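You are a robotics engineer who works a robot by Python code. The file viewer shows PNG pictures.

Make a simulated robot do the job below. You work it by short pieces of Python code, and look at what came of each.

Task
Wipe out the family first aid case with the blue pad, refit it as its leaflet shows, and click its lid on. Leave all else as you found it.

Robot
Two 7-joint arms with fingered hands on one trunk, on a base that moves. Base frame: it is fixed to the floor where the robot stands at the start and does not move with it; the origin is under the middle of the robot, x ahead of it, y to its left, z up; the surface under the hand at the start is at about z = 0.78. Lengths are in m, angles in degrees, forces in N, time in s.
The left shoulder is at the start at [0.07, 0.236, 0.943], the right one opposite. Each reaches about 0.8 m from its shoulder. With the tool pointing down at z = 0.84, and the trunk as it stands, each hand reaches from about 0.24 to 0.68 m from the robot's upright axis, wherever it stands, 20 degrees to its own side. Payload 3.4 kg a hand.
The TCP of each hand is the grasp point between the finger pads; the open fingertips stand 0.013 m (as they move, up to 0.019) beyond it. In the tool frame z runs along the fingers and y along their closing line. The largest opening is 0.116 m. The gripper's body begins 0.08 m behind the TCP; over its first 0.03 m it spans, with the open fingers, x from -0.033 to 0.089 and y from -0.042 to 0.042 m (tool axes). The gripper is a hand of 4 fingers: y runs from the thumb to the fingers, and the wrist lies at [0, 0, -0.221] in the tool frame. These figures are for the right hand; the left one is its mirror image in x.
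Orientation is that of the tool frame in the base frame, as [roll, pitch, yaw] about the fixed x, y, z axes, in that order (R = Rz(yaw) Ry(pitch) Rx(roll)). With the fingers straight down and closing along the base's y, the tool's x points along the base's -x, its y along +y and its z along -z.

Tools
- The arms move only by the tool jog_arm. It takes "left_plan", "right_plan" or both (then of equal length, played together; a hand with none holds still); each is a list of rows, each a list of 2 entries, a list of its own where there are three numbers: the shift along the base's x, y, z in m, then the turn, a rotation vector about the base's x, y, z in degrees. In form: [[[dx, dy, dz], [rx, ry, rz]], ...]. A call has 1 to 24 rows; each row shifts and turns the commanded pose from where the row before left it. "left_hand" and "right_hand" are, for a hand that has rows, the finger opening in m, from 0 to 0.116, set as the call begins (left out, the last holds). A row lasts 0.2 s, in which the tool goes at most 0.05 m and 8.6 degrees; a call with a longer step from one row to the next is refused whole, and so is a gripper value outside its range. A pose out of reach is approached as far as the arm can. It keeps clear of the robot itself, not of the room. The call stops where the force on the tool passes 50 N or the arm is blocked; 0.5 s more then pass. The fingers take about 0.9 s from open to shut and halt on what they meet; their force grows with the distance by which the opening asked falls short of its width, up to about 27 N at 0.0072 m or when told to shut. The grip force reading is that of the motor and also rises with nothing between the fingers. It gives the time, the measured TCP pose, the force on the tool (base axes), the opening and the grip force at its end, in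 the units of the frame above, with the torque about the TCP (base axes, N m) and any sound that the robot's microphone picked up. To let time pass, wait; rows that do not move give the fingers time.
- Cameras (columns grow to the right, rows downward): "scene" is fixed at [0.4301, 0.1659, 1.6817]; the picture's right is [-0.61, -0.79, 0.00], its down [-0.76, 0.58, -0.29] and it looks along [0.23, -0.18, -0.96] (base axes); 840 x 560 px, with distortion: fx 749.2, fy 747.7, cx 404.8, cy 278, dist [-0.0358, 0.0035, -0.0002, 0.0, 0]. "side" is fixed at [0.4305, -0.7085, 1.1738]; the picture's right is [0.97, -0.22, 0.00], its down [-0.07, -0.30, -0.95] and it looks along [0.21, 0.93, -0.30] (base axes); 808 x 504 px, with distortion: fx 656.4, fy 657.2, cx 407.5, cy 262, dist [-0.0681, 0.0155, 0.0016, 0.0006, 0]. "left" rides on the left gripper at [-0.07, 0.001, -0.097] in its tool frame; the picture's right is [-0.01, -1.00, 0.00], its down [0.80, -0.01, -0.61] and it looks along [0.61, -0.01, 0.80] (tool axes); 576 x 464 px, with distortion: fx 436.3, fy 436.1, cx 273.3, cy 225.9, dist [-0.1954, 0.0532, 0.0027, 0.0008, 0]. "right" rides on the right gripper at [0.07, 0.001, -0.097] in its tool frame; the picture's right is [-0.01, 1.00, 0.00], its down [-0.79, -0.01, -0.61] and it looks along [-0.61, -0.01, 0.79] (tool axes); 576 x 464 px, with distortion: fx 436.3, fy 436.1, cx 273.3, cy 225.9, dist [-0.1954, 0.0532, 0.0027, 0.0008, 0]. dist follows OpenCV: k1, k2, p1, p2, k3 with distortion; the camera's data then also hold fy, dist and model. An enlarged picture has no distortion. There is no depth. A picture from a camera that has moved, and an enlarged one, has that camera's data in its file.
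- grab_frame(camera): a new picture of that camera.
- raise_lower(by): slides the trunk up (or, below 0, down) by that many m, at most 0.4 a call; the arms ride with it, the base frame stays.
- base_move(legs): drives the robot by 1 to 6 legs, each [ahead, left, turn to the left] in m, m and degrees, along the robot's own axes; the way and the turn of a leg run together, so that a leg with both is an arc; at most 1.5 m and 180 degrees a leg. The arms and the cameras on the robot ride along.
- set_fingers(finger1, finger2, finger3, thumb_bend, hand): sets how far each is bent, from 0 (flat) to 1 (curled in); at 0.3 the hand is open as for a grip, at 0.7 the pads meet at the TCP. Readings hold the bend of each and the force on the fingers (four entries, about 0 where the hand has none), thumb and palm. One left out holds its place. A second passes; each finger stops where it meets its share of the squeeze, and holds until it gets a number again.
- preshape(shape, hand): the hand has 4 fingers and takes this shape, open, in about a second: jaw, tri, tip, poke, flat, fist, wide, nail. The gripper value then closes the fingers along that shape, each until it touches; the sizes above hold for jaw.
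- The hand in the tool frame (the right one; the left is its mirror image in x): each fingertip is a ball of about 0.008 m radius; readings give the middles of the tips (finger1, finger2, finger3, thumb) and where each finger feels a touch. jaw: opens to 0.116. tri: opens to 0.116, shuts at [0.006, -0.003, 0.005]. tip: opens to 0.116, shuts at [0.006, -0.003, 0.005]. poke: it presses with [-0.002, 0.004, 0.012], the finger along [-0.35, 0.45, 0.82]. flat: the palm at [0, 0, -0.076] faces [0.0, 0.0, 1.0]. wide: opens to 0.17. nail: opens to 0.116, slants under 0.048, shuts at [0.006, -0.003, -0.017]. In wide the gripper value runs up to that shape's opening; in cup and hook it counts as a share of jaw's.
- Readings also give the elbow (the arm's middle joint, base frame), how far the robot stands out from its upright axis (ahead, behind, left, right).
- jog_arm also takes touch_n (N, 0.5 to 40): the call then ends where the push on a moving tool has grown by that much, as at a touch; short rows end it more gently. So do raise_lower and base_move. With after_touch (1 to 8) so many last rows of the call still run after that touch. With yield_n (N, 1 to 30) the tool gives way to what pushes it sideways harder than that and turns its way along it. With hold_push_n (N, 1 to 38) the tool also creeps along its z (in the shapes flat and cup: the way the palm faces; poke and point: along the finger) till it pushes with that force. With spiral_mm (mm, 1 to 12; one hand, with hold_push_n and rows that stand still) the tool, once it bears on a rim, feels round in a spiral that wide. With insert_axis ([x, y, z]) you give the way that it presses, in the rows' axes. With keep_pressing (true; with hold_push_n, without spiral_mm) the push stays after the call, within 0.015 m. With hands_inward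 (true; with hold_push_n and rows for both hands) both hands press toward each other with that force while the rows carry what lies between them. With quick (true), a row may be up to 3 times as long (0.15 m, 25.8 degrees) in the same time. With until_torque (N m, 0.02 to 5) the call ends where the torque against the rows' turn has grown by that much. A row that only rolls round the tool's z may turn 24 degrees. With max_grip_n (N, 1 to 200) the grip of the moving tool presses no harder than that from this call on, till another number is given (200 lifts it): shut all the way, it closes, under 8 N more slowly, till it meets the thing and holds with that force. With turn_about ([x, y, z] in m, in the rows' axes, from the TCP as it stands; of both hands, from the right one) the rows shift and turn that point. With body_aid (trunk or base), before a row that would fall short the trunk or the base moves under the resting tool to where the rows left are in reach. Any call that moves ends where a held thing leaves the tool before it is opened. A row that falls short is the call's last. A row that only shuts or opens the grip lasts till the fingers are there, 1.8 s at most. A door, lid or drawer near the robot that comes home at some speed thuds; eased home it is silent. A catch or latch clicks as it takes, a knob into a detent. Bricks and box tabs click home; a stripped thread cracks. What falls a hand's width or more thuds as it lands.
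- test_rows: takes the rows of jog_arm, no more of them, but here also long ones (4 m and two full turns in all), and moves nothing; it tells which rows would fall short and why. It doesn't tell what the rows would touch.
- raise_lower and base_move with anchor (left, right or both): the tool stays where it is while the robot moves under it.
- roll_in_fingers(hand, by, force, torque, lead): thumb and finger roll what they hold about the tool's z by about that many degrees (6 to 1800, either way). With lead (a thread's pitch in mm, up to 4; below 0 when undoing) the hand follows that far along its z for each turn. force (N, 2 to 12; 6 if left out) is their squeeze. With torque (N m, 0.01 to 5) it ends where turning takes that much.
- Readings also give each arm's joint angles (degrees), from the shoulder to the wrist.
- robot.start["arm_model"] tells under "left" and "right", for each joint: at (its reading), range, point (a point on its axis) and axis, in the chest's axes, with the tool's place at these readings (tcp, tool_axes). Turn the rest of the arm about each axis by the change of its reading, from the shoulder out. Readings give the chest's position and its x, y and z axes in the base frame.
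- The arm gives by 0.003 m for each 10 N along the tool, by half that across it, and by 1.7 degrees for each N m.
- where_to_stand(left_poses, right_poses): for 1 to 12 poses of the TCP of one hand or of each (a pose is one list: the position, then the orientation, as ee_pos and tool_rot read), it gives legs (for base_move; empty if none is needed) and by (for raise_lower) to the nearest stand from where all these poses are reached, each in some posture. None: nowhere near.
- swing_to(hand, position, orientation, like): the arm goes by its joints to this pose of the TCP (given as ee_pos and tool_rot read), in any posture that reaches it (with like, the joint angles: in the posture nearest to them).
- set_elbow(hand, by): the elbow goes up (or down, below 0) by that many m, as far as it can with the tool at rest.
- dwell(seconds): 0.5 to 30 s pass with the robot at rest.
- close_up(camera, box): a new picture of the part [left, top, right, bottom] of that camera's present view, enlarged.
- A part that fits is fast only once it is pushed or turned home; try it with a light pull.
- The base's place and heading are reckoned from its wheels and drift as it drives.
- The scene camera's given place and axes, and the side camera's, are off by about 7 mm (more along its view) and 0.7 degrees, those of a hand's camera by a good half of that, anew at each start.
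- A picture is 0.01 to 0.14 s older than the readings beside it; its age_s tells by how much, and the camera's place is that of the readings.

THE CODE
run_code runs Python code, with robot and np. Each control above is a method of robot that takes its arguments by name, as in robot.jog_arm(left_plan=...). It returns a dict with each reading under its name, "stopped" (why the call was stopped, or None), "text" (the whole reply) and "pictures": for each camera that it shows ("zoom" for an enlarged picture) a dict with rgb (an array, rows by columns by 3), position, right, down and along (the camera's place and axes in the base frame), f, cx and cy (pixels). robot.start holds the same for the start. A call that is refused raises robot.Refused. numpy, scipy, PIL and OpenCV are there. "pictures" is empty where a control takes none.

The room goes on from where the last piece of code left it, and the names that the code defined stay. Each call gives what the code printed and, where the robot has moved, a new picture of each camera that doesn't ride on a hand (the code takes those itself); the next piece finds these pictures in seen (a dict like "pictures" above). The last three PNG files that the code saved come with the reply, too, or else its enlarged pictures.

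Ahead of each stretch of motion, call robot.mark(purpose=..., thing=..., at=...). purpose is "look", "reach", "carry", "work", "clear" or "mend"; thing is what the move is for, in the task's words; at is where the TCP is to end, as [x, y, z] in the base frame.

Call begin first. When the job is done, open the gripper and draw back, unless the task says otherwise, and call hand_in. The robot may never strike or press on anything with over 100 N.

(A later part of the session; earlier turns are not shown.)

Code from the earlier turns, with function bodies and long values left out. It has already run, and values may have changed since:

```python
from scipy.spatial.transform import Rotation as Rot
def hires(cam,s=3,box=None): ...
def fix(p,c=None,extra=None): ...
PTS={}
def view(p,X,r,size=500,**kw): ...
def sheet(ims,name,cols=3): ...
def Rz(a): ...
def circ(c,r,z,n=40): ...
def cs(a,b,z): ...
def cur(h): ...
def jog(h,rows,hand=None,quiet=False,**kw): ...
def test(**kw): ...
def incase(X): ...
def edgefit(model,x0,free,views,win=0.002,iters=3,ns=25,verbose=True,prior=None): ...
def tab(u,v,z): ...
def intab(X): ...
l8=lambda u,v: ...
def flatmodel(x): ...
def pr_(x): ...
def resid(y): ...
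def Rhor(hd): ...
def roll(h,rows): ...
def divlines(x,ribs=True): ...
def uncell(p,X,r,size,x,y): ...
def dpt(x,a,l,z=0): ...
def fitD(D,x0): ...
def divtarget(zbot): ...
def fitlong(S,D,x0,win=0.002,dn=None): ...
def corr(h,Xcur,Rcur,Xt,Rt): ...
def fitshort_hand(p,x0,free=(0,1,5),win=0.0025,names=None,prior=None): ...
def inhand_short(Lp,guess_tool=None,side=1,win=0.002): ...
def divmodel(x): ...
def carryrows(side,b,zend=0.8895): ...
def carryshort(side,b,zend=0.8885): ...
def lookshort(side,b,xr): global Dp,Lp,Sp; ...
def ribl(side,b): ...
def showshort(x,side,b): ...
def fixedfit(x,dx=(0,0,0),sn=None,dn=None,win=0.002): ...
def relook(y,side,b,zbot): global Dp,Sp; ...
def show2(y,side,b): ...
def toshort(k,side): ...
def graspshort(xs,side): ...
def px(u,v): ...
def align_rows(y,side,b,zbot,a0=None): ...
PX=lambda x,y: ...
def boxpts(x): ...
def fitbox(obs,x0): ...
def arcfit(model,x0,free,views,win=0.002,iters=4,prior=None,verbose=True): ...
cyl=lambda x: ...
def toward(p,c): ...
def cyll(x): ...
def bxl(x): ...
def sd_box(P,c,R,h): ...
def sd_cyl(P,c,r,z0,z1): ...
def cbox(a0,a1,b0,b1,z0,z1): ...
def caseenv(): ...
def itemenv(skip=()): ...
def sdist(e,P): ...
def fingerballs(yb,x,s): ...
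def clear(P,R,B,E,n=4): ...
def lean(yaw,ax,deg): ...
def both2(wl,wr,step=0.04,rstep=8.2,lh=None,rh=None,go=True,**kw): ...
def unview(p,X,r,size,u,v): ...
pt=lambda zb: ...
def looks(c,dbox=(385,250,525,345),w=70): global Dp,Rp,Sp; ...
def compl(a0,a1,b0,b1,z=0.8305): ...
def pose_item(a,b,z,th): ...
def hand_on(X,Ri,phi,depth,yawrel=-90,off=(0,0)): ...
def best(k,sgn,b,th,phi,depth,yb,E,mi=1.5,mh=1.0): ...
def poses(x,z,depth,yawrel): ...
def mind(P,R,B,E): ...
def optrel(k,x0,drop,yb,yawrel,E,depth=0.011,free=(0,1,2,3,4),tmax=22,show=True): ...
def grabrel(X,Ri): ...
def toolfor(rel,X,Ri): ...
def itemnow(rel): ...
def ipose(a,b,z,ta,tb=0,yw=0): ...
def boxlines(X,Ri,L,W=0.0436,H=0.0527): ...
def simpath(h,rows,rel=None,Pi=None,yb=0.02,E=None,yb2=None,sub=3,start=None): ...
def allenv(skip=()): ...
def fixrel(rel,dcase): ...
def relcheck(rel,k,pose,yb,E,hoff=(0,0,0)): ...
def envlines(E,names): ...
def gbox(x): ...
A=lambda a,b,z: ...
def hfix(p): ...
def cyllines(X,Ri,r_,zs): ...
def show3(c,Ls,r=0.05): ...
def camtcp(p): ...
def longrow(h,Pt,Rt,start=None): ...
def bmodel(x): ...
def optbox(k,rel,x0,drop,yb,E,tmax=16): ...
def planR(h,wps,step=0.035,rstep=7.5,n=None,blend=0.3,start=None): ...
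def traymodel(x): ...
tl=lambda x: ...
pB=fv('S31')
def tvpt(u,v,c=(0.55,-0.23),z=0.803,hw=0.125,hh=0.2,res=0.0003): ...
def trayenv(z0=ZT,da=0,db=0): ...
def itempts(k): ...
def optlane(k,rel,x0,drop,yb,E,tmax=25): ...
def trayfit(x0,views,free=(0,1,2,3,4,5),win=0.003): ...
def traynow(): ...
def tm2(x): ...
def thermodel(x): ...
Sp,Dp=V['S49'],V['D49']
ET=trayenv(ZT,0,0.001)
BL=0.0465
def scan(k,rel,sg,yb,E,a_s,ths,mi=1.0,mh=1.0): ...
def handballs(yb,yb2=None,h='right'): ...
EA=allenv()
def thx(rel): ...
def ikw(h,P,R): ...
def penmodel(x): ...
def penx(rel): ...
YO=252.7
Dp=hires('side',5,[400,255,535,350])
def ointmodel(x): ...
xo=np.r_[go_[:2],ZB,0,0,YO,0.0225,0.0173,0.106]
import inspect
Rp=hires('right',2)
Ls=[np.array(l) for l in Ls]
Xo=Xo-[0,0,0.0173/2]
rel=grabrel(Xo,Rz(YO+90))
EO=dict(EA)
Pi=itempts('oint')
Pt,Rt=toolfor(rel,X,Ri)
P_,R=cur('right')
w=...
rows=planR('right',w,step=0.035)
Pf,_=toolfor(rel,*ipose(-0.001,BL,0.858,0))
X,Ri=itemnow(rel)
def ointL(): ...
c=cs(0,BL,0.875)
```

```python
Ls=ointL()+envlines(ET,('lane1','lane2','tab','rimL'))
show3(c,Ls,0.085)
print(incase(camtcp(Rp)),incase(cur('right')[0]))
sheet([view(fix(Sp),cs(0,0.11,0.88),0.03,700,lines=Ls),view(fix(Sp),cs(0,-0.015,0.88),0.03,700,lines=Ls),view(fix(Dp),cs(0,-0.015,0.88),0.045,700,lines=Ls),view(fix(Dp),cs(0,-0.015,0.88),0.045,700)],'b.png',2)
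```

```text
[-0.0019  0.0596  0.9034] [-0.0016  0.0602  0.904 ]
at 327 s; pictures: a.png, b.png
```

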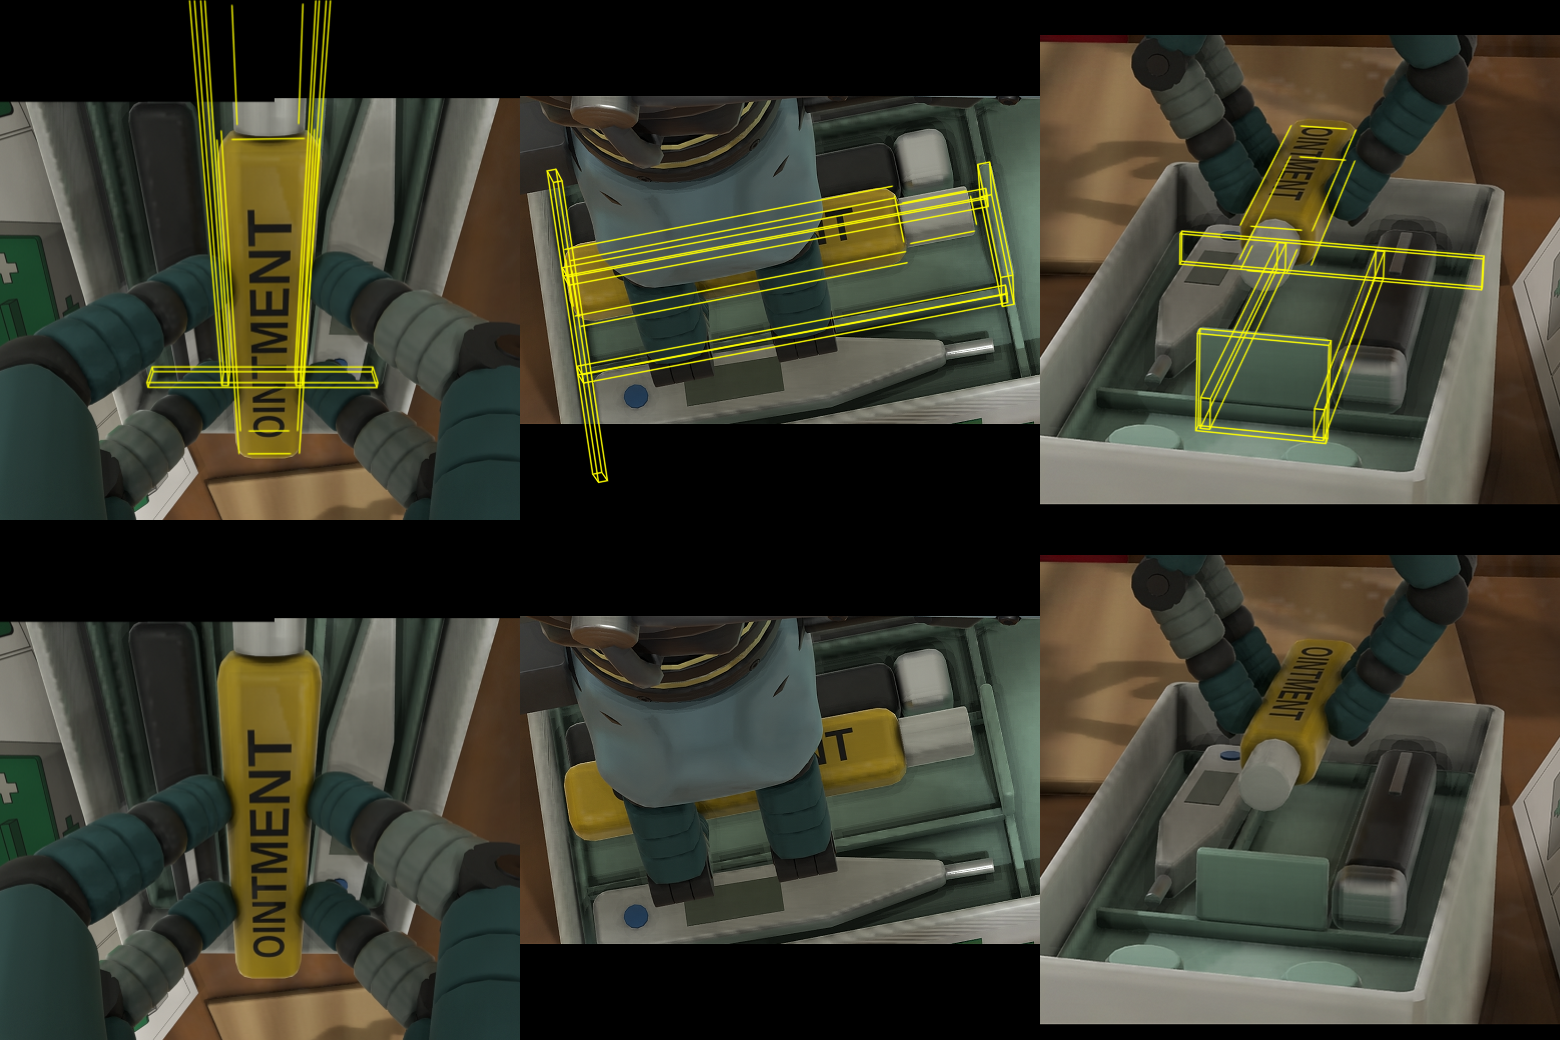

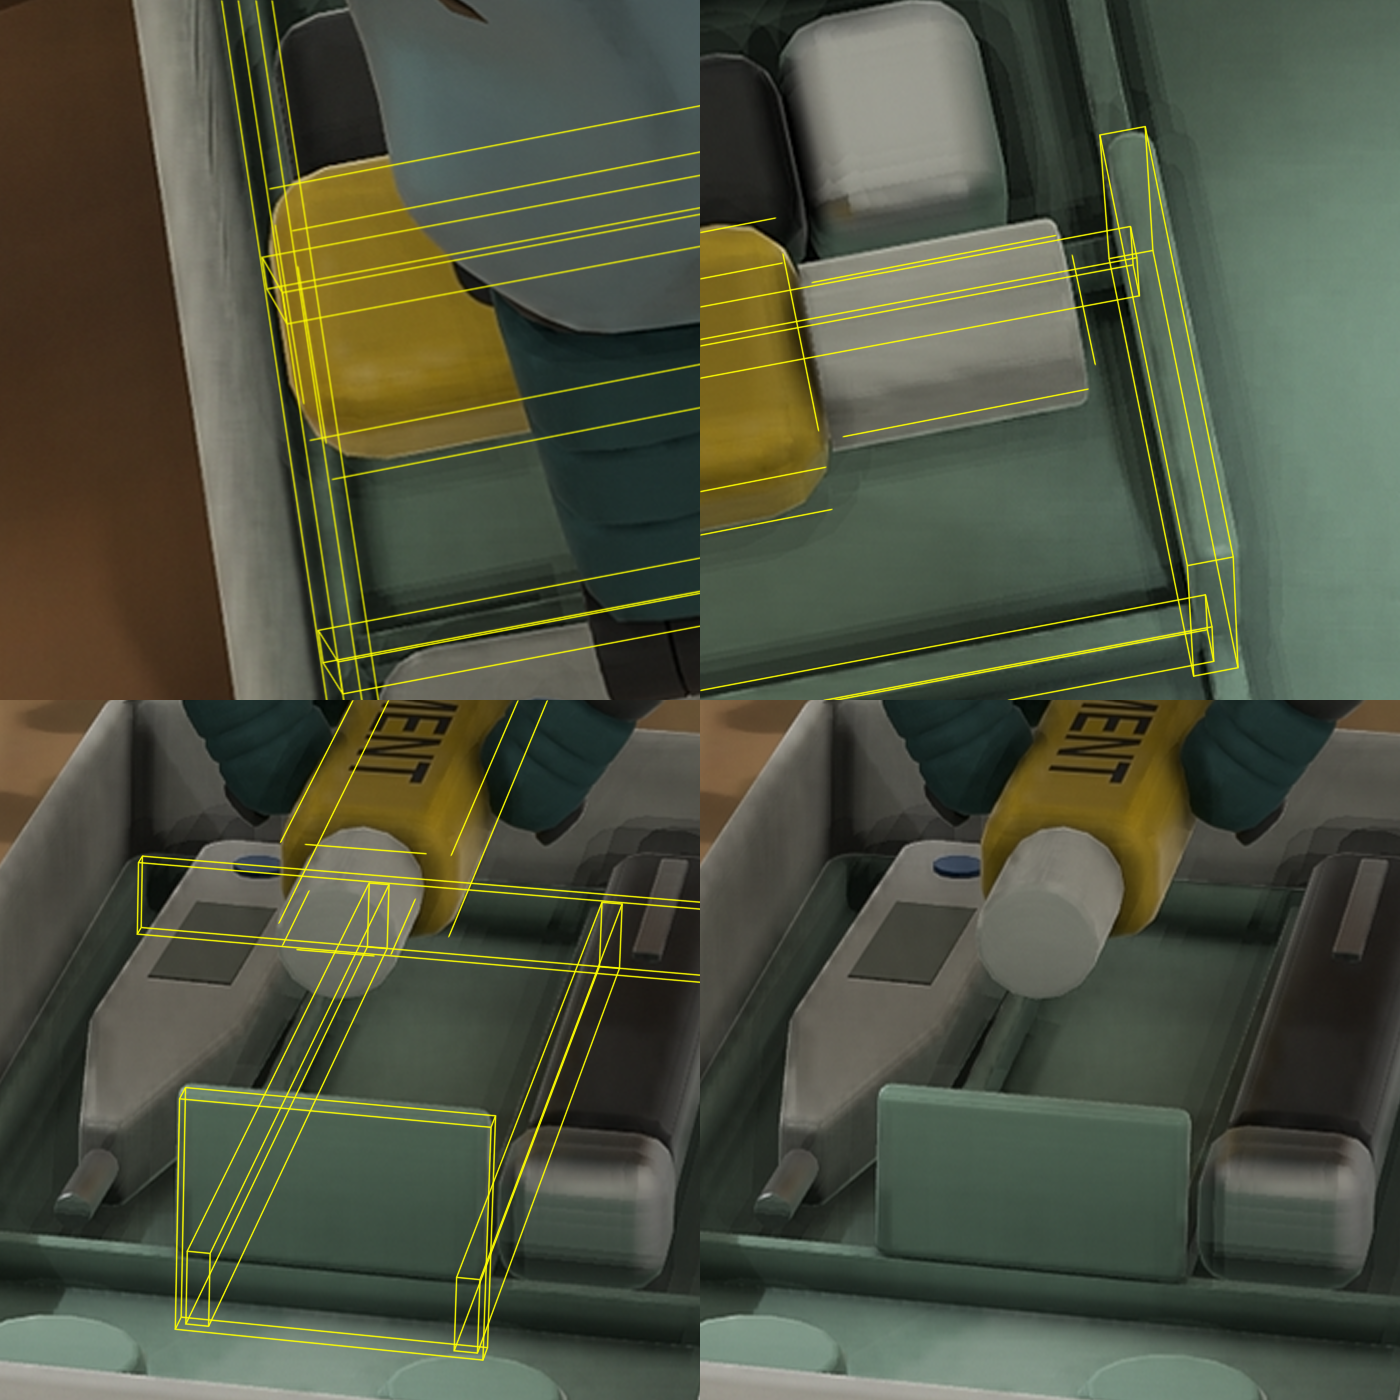

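```python
d=A(0.3,-2.5,-27)
print(d)
rows=[[(np.array(A(0.3,-2.5,-8))).tolist(),[0,0,-0.25]],[np.array(A(0,0,-10)).tolist(),[0,0,0]],[np.array(A(0,0,-6)).tolist(),[0,0,0]],[np.array(A(0,0,-3.5)).tolist(),[0,0,0]]]
simpath('right',rows,rel,Pi,0.017,EO)
jog('right',rows,touch_n=2.0)
X,Ri=itemnow(rel);print(incase(X))
c=cs(0,BL,0.862)
looks(c,(380,235,540,350),w=90)
Ls=ointL()+envlines(ET,('lane1','lane2','tab','rimL'))
show3(c,Ls,0.085)
sheet([view(fix(Sp),cs(0,0.11,0.865),0.03,700,lines=Ls),view(fix(Sp),cs(0,-0.015,0.865),0.03,700,lines=Ls),view(fix(Dp),cs(0,0.015,0.868),0.045,700,lines=Ls),view(fix(Dp),cs(0,0.015,0.868),0.045,700)],'b.png',2)
```

```text
[-0.0008749006493068333, -0.002361048253179608, -0.026999999999999996]
0:pen 17|tab 4; 1:pen 7|tab 3; 2:pen 2|tab 3; 3:pen -1|tab 3
t=329.0 stopped=None
 right: p=[0.6991 0.0867 0.8761] rot=[179.9, 0.0, -117.5] F=[0.1, -0.8, 0.0] T=[0.01, -0.03, -0.01] gap=0.0198 grip=8.3 q=[78.6, 2.1, -93.5, 64.6, -98.7, 81.5, 74.5]
  ! ["right joints allow a turn about the tool's z of: [100.0, -240.0]"]
[-0.0023  0.0453  0.8581]
at 329 s; pictures: scene, side, a.png, b.png
```

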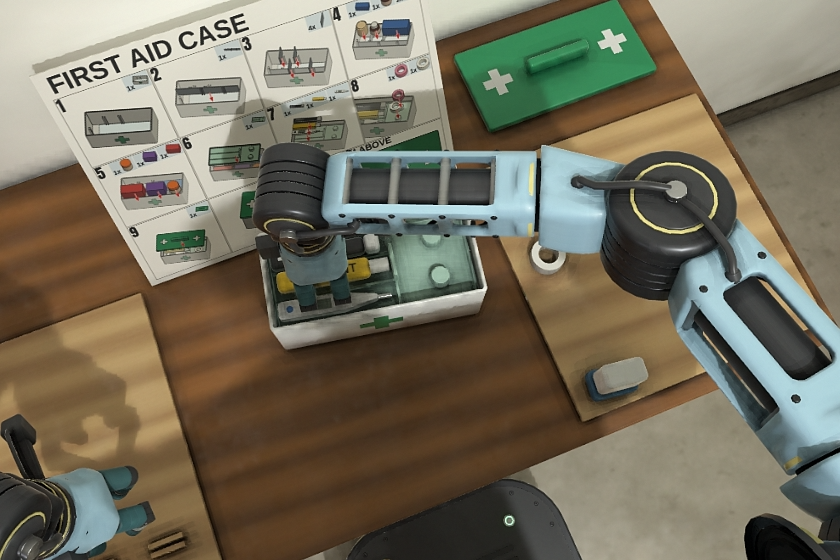

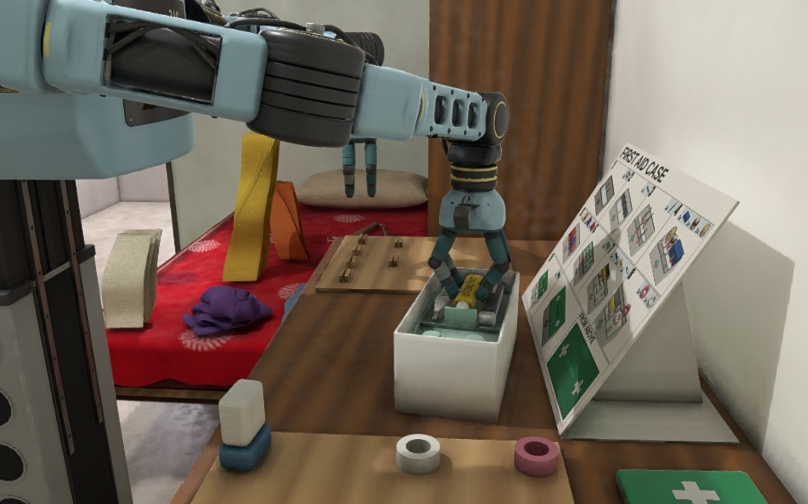

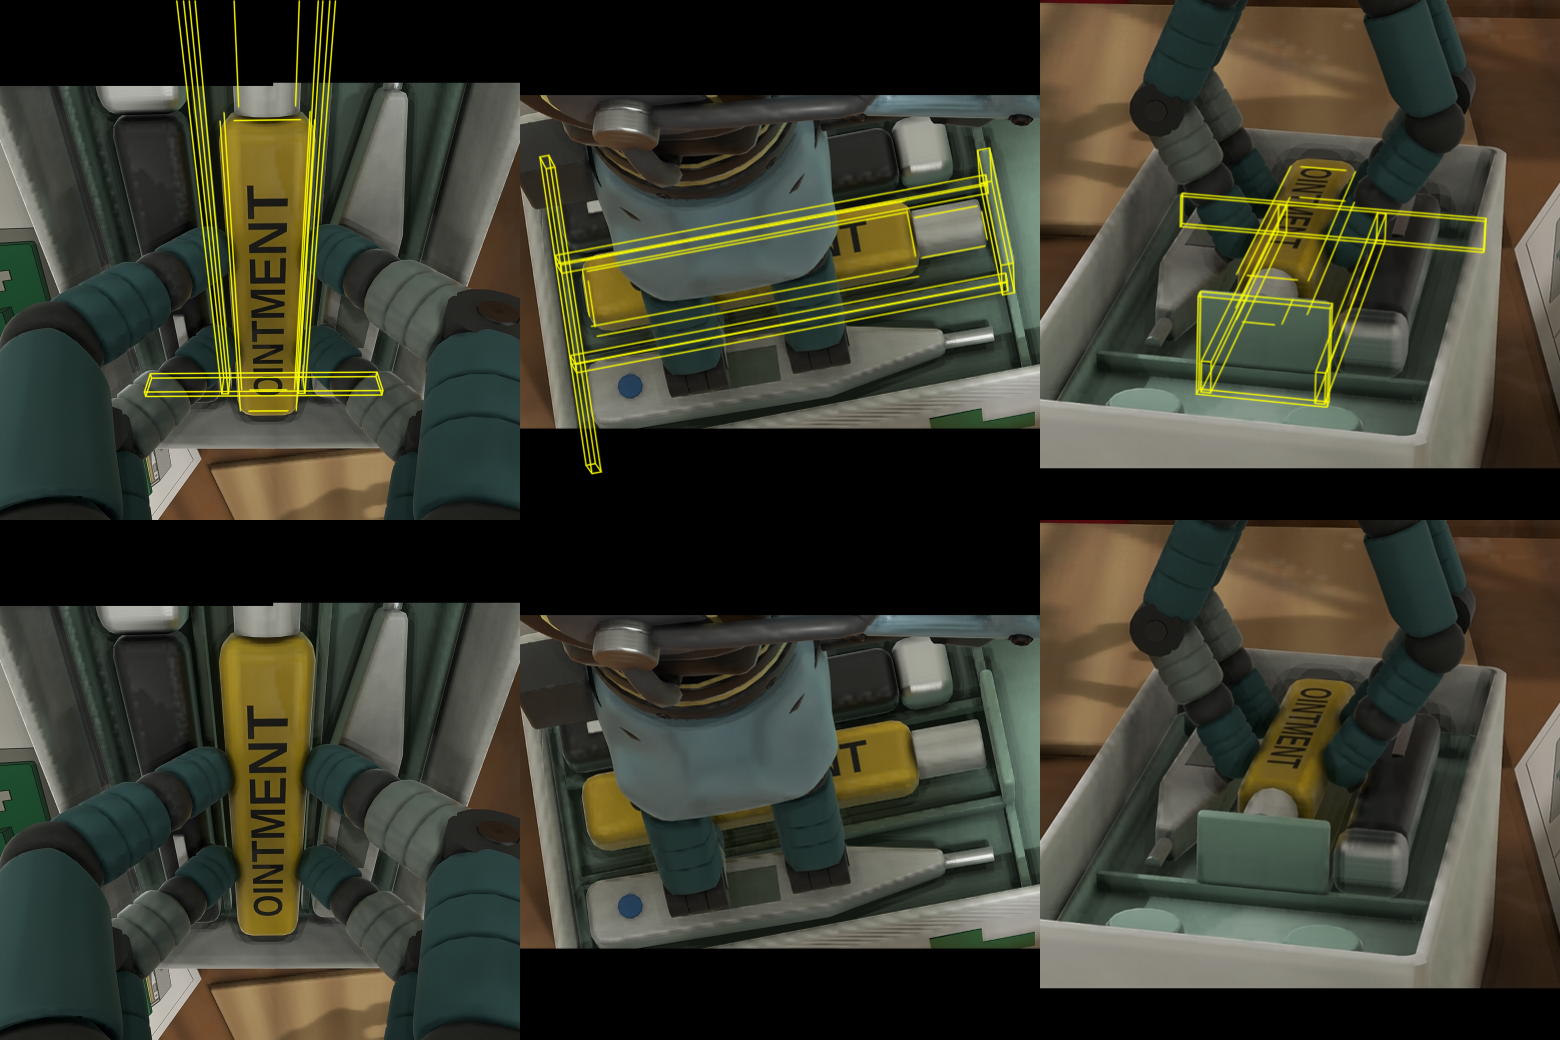

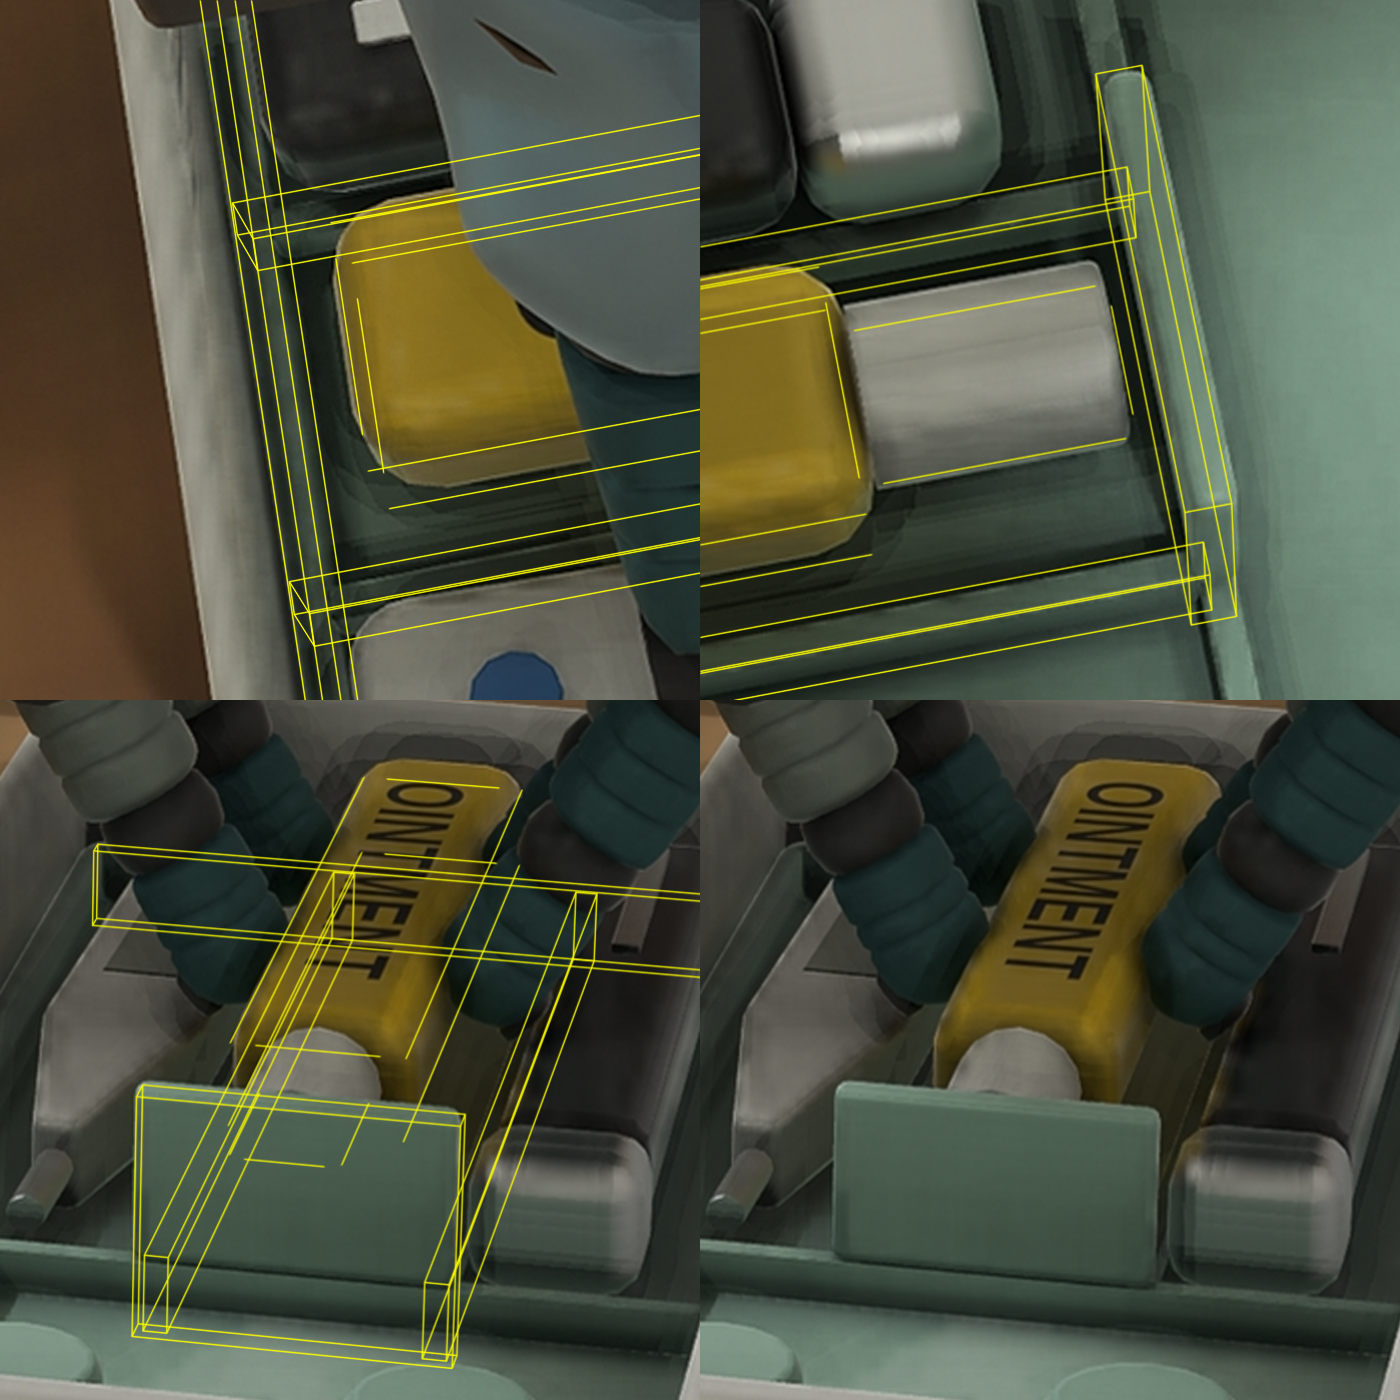

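```python
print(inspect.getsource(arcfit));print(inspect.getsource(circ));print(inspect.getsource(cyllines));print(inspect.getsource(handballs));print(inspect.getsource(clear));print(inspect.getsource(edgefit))
Dt=hires('side',6,[385,425,575,485])
Ls=[]
for k in('pink','white'):
    p=np.array(PTS[k]);print(p)
def ring(x,y,z,r,n=48): 
    t=np.linspace(0,2*np.pi,n+1);return np.c_[x+r*np.cos(t),y+r*np.sin(t),np.full(n+1,z)]
ims=[]
for k in('pink','white'):
    p=np.array(PTS[k]);c=np.r_[p[:2],0.8]
    Ls=[ring(p[0],p[1],0.806,0.0215),ring(p[0],p[1],0.806,0.013),ring(p[0],p[1],0.789,0.0215)]
    ims+=[view(fix(pB),c,0.032,500,lines=Ls),view(fix(Dt),c,0.032,500,lines=Ls),view(fix(pB),c,0.032,500),]
sheet(ims,'a.png',3)
```

```text
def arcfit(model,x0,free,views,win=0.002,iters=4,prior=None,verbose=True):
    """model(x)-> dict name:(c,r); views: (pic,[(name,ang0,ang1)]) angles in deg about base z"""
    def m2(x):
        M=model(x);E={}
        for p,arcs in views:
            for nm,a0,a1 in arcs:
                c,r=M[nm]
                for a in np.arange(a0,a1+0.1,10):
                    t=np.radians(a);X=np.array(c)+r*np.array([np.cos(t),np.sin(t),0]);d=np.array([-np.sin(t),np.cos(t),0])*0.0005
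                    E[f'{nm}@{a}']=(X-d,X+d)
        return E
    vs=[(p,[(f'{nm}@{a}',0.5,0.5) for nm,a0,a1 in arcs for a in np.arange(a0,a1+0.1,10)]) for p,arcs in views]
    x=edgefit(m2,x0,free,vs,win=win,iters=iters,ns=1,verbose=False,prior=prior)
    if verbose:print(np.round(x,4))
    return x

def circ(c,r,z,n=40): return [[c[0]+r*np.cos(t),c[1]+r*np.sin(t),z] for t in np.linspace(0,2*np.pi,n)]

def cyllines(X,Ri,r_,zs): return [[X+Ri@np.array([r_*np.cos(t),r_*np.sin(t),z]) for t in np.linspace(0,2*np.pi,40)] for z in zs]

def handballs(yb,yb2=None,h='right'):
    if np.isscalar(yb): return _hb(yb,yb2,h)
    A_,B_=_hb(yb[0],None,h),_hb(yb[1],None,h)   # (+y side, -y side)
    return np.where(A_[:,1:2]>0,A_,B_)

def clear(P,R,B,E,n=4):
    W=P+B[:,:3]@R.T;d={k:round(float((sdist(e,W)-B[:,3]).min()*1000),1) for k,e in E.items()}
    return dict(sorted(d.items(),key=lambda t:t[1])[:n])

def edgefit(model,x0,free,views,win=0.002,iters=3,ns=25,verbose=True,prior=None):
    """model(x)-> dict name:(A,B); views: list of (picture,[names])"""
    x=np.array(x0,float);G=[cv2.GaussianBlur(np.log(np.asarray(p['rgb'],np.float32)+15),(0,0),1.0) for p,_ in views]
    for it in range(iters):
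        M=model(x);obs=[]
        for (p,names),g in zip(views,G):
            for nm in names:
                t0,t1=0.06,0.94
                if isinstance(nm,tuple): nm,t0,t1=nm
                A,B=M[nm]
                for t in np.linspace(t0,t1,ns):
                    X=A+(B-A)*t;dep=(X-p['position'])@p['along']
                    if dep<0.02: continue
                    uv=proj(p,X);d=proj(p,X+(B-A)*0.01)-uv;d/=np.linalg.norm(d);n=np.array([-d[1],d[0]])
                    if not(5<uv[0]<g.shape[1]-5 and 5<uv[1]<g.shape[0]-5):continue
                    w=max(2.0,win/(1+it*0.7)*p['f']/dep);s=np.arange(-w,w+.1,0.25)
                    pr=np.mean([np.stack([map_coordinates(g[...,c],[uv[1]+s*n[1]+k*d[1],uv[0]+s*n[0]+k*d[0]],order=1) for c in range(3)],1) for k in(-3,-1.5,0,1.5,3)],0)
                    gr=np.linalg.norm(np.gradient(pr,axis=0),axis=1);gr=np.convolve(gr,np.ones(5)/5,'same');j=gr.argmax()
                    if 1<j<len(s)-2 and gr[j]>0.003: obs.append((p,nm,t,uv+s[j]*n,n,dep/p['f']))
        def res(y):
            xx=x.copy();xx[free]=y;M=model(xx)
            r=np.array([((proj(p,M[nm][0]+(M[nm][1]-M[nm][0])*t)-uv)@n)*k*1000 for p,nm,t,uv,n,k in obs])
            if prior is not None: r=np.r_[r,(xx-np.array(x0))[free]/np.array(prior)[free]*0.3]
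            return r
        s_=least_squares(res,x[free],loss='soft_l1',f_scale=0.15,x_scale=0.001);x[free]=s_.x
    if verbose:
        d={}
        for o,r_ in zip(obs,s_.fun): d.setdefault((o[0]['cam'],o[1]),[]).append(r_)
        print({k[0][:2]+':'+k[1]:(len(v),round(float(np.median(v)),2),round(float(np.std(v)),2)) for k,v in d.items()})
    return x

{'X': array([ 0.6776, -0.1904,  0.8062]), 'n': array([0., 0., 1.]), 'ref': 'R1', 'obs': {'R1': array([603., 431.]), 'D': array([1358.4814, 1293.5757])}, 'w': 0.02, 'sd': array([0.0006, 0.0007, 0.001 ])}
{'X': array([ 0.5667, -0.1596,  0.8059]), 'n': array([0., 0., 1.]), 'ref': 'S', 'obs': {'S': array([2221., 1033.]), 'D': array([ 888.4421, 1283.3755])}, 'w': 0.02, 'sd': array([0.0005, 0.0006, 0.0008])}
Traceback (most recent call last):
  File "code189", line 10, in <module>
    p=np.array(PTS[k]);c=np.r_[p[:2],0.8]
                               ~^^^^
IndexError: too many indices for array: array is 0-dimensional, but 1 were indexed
at 329 s; pictures: 1620_zoom.png, 1621_zoom.png
```

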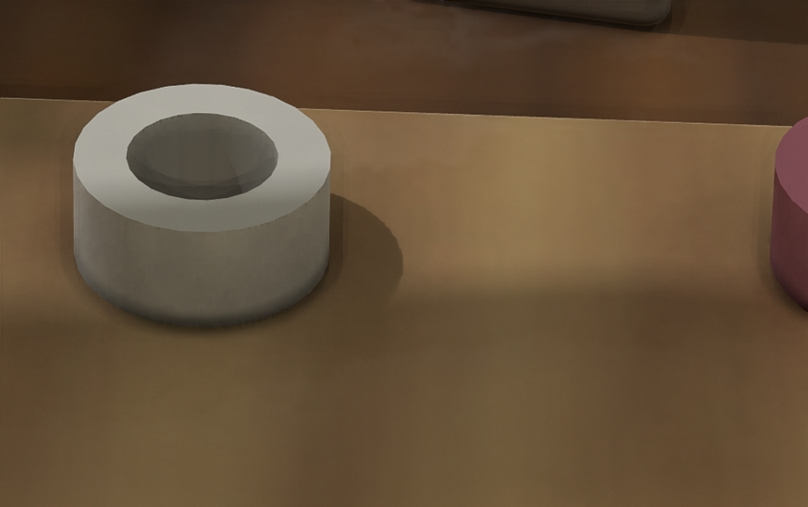

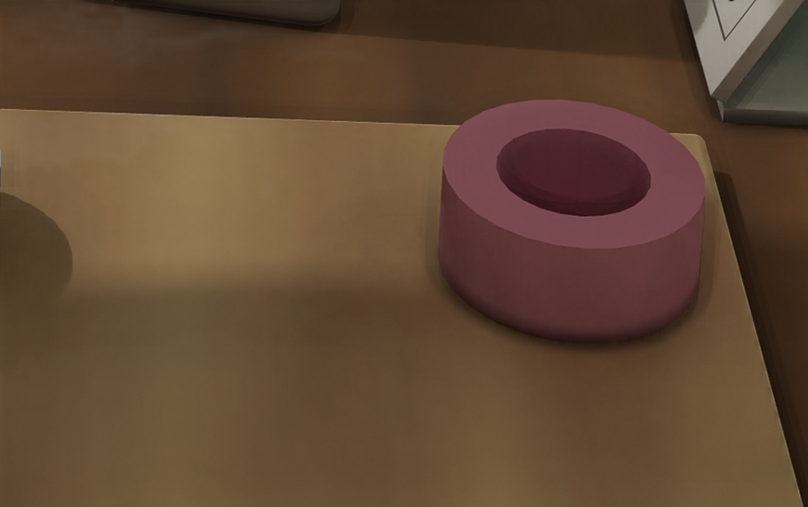

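```python
TP={}
def tapem(x): return {'o':(x[:3],x[3]),'i':(x[:3],x[4]),'b':(np.r_[x[:2],x[5]],x[3])}
ims=[]
for k in('pink','white'):
    p=PTS[k]['X'];x0=np.r_[p,0.0215,0.013,0.789]
    x=arcfit(tapem,x0,[0,1,2,3,4],[(fix(pB),[('o',-60,90),('i',0,350)]),(fix(Dt),[('o',0,350),('i',0,350)])],win=0.0015)
    TP[k]=x
    c=np.r_[p[:2],0.8]
    Ls=[ring(*x[:3],x[3]),ring(*x[:3],x[4]),ring(x[0],x[1],0.789,x[3])]
    ims+=[view(fix(pB),c,0.032,500,lines=Ls),view(fix(Dt),c,0.032,500,lines=Ls),view(fix(pB),c,0.032,500),]
sheet(ims,'a.png',3)
Sg=hires('scene',6,[385,205,490,310]);Dg=hires('side',6,[390,300,510,360])
ims=[]
for s in(1,-1):
    c=cs(s*0.0255,-0.077,0.862)
    Ls=[ring(*c,0.012),ring(*c[:2],0.847,0.012)]
    ims+=[view(fix(Sg),c,0.025,500,lines=Ls),view(fix(Dg),c,0.025,500,lines=Ls),view(fix(Sg),c,0.025,500)]
sheet(ims,'b.png',3)
```

```text
[ 0.6789 -0.1895  0.8054  0.0216  0.0126  0.789 ]
[ 0.5665 -0.1575  0.805   0.0215  0.0127  0.789 ]
at 329 s; pictures: a.png, b.png
```

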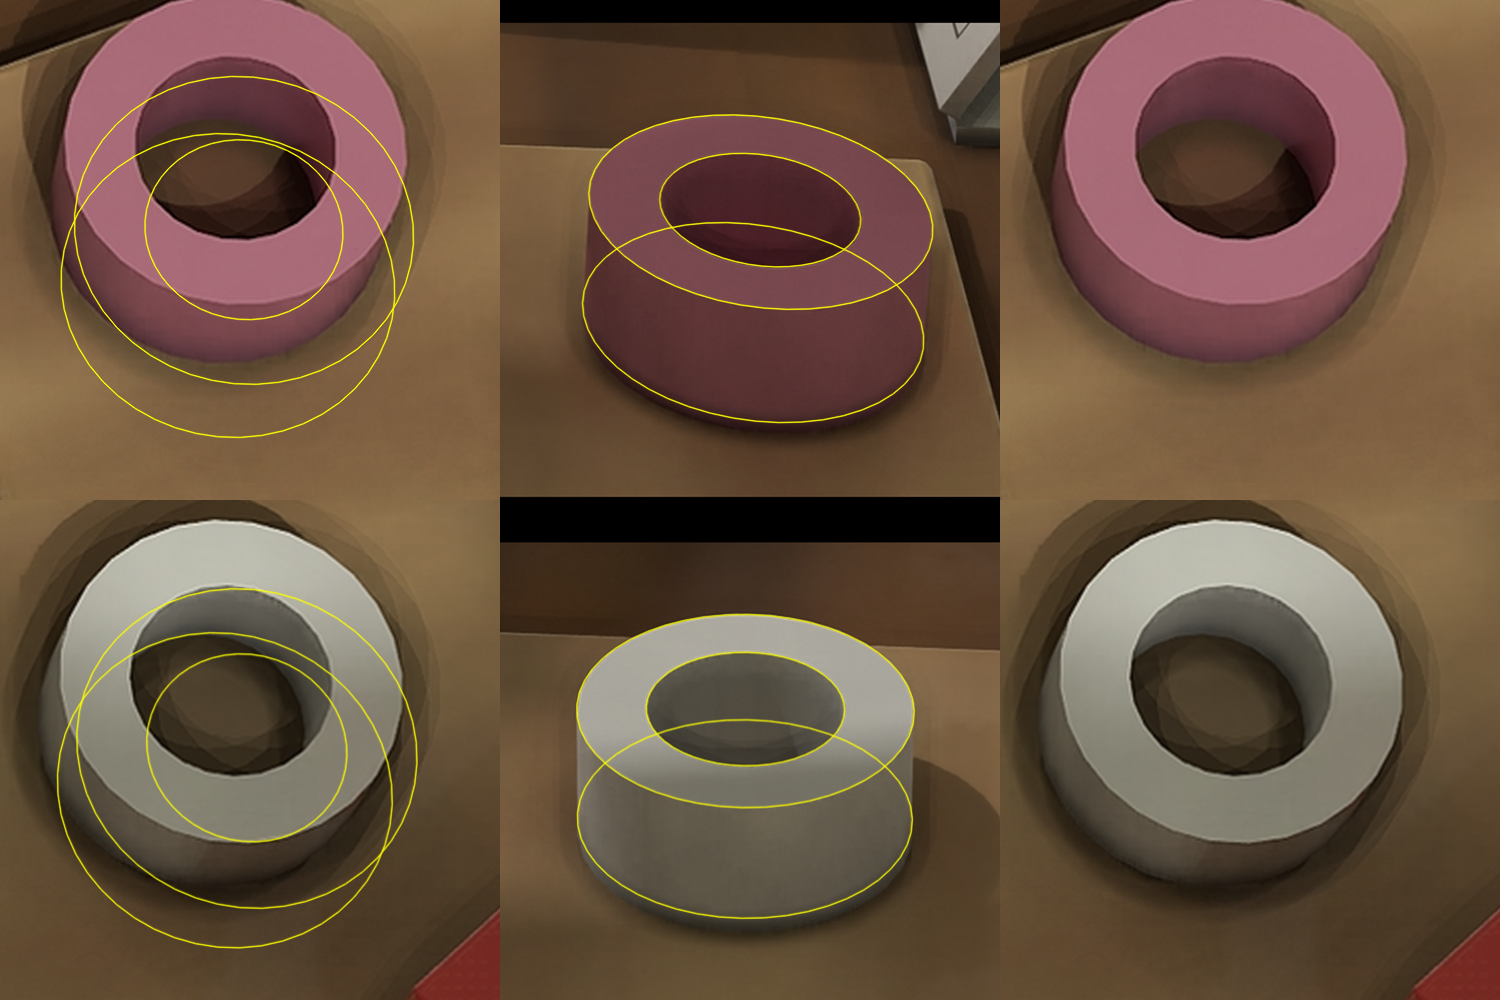

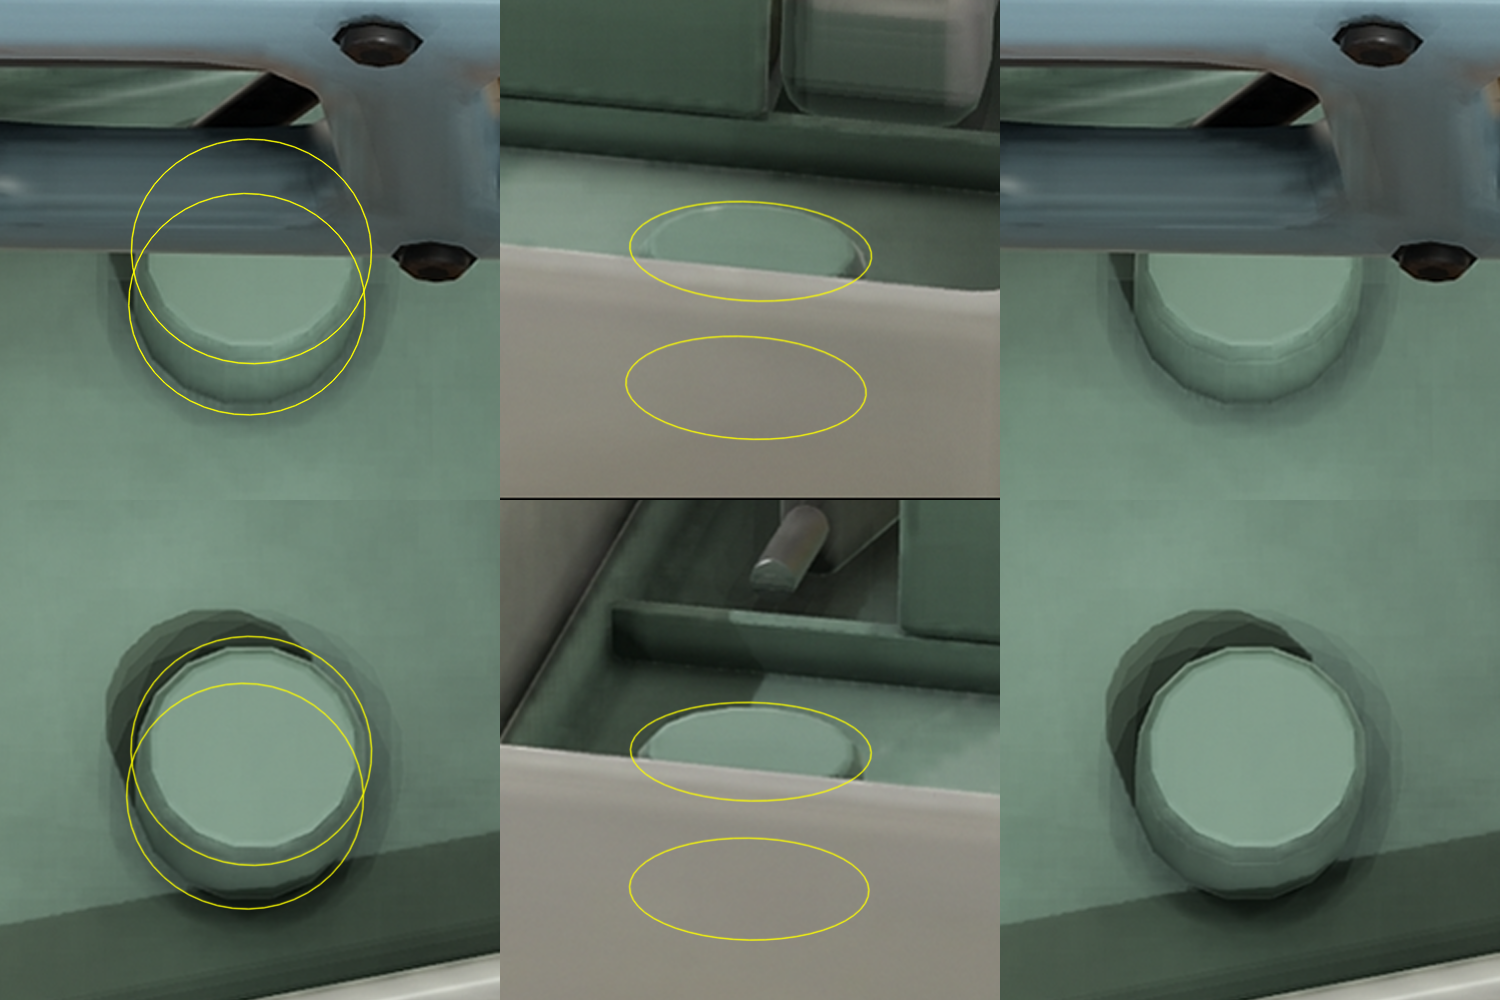

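```python
ims=[]
for k in('pink','white'):
    p=PTS[k]['X'];x0=np.r_[p,0.0215,0.0127,0.789]
    x=arcfit(tapem,x0,[0,1,2,3,4],[(pB,[('o',-60,90),('i',0,350)]),(fix(Dt),[('o',0,350),('i',0,350)])],win=0.002)
    TP[k]=x
    c=np.r_[p[:2],0.8]
    Ls=[ring(*x[:3],x[3]),ring(*x[:3],x[4]),ring(x[0],x[1],x[2]-0.018,x[3])]
    ims+=[view(pB,c,0.032,500,lines=Ls),view(fix(Dt),c,0.032,500,lines=Ls),view(pB,c,0.032,500),]
sheet(ims,'a.png',3)
def pegm(x): return {'t':(x[:3],x[3])}
PG={}
for n,s,arc in(('B',1,(100,200)),('F',-1,(0,350))):
    x=arcfit(pegm,np.r_[cs(s*0.0255,-0.077,0.862),0.0103],[0,1,3] if n=='F' else [0,1],[(fix(Sg),[('t',*arc)])],win=0.0008);PG[n]=x;print(incase(x[:3]))
print(ET['wallR'],ET['wallB'])
```

```text
[ 0.6784 -0.1905  0.8061  0.0215  0.0126  0.789 ]
[ 0.5661 -0.1589  0.806   0.0215  0.0126  0.789 ]
[ 0.6618 -0.0451  0.862   0.0103]
[ 0.0256 -0.0768  0.862 ]
[ 0.6167 -0.0222  0.862   0.0105]
[-0.025  -0.0771  0.862 ]
('b', array([ 0.6183, -0.0739,  0.8301]), array([[ 0.8896,  0.4567,  0.    ],
       [-0.4567,  0.8896, -0.    ],
       [-0.    ,  0.    ,  1.    ]]), array([0.059 , 0.0016, 0.0501])) ('b', array([0.7252, 0.0088, 0.8301]), array([[ 0.8896,  0.4567,  0.    ],
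       [-0.4567,  0.8896, -0.    ],
       [-0.    ,  0.    ,  1.    ]]), array([0.0016, 0.124 , 0.0501]))
at 329 s; pictures: a.png
```

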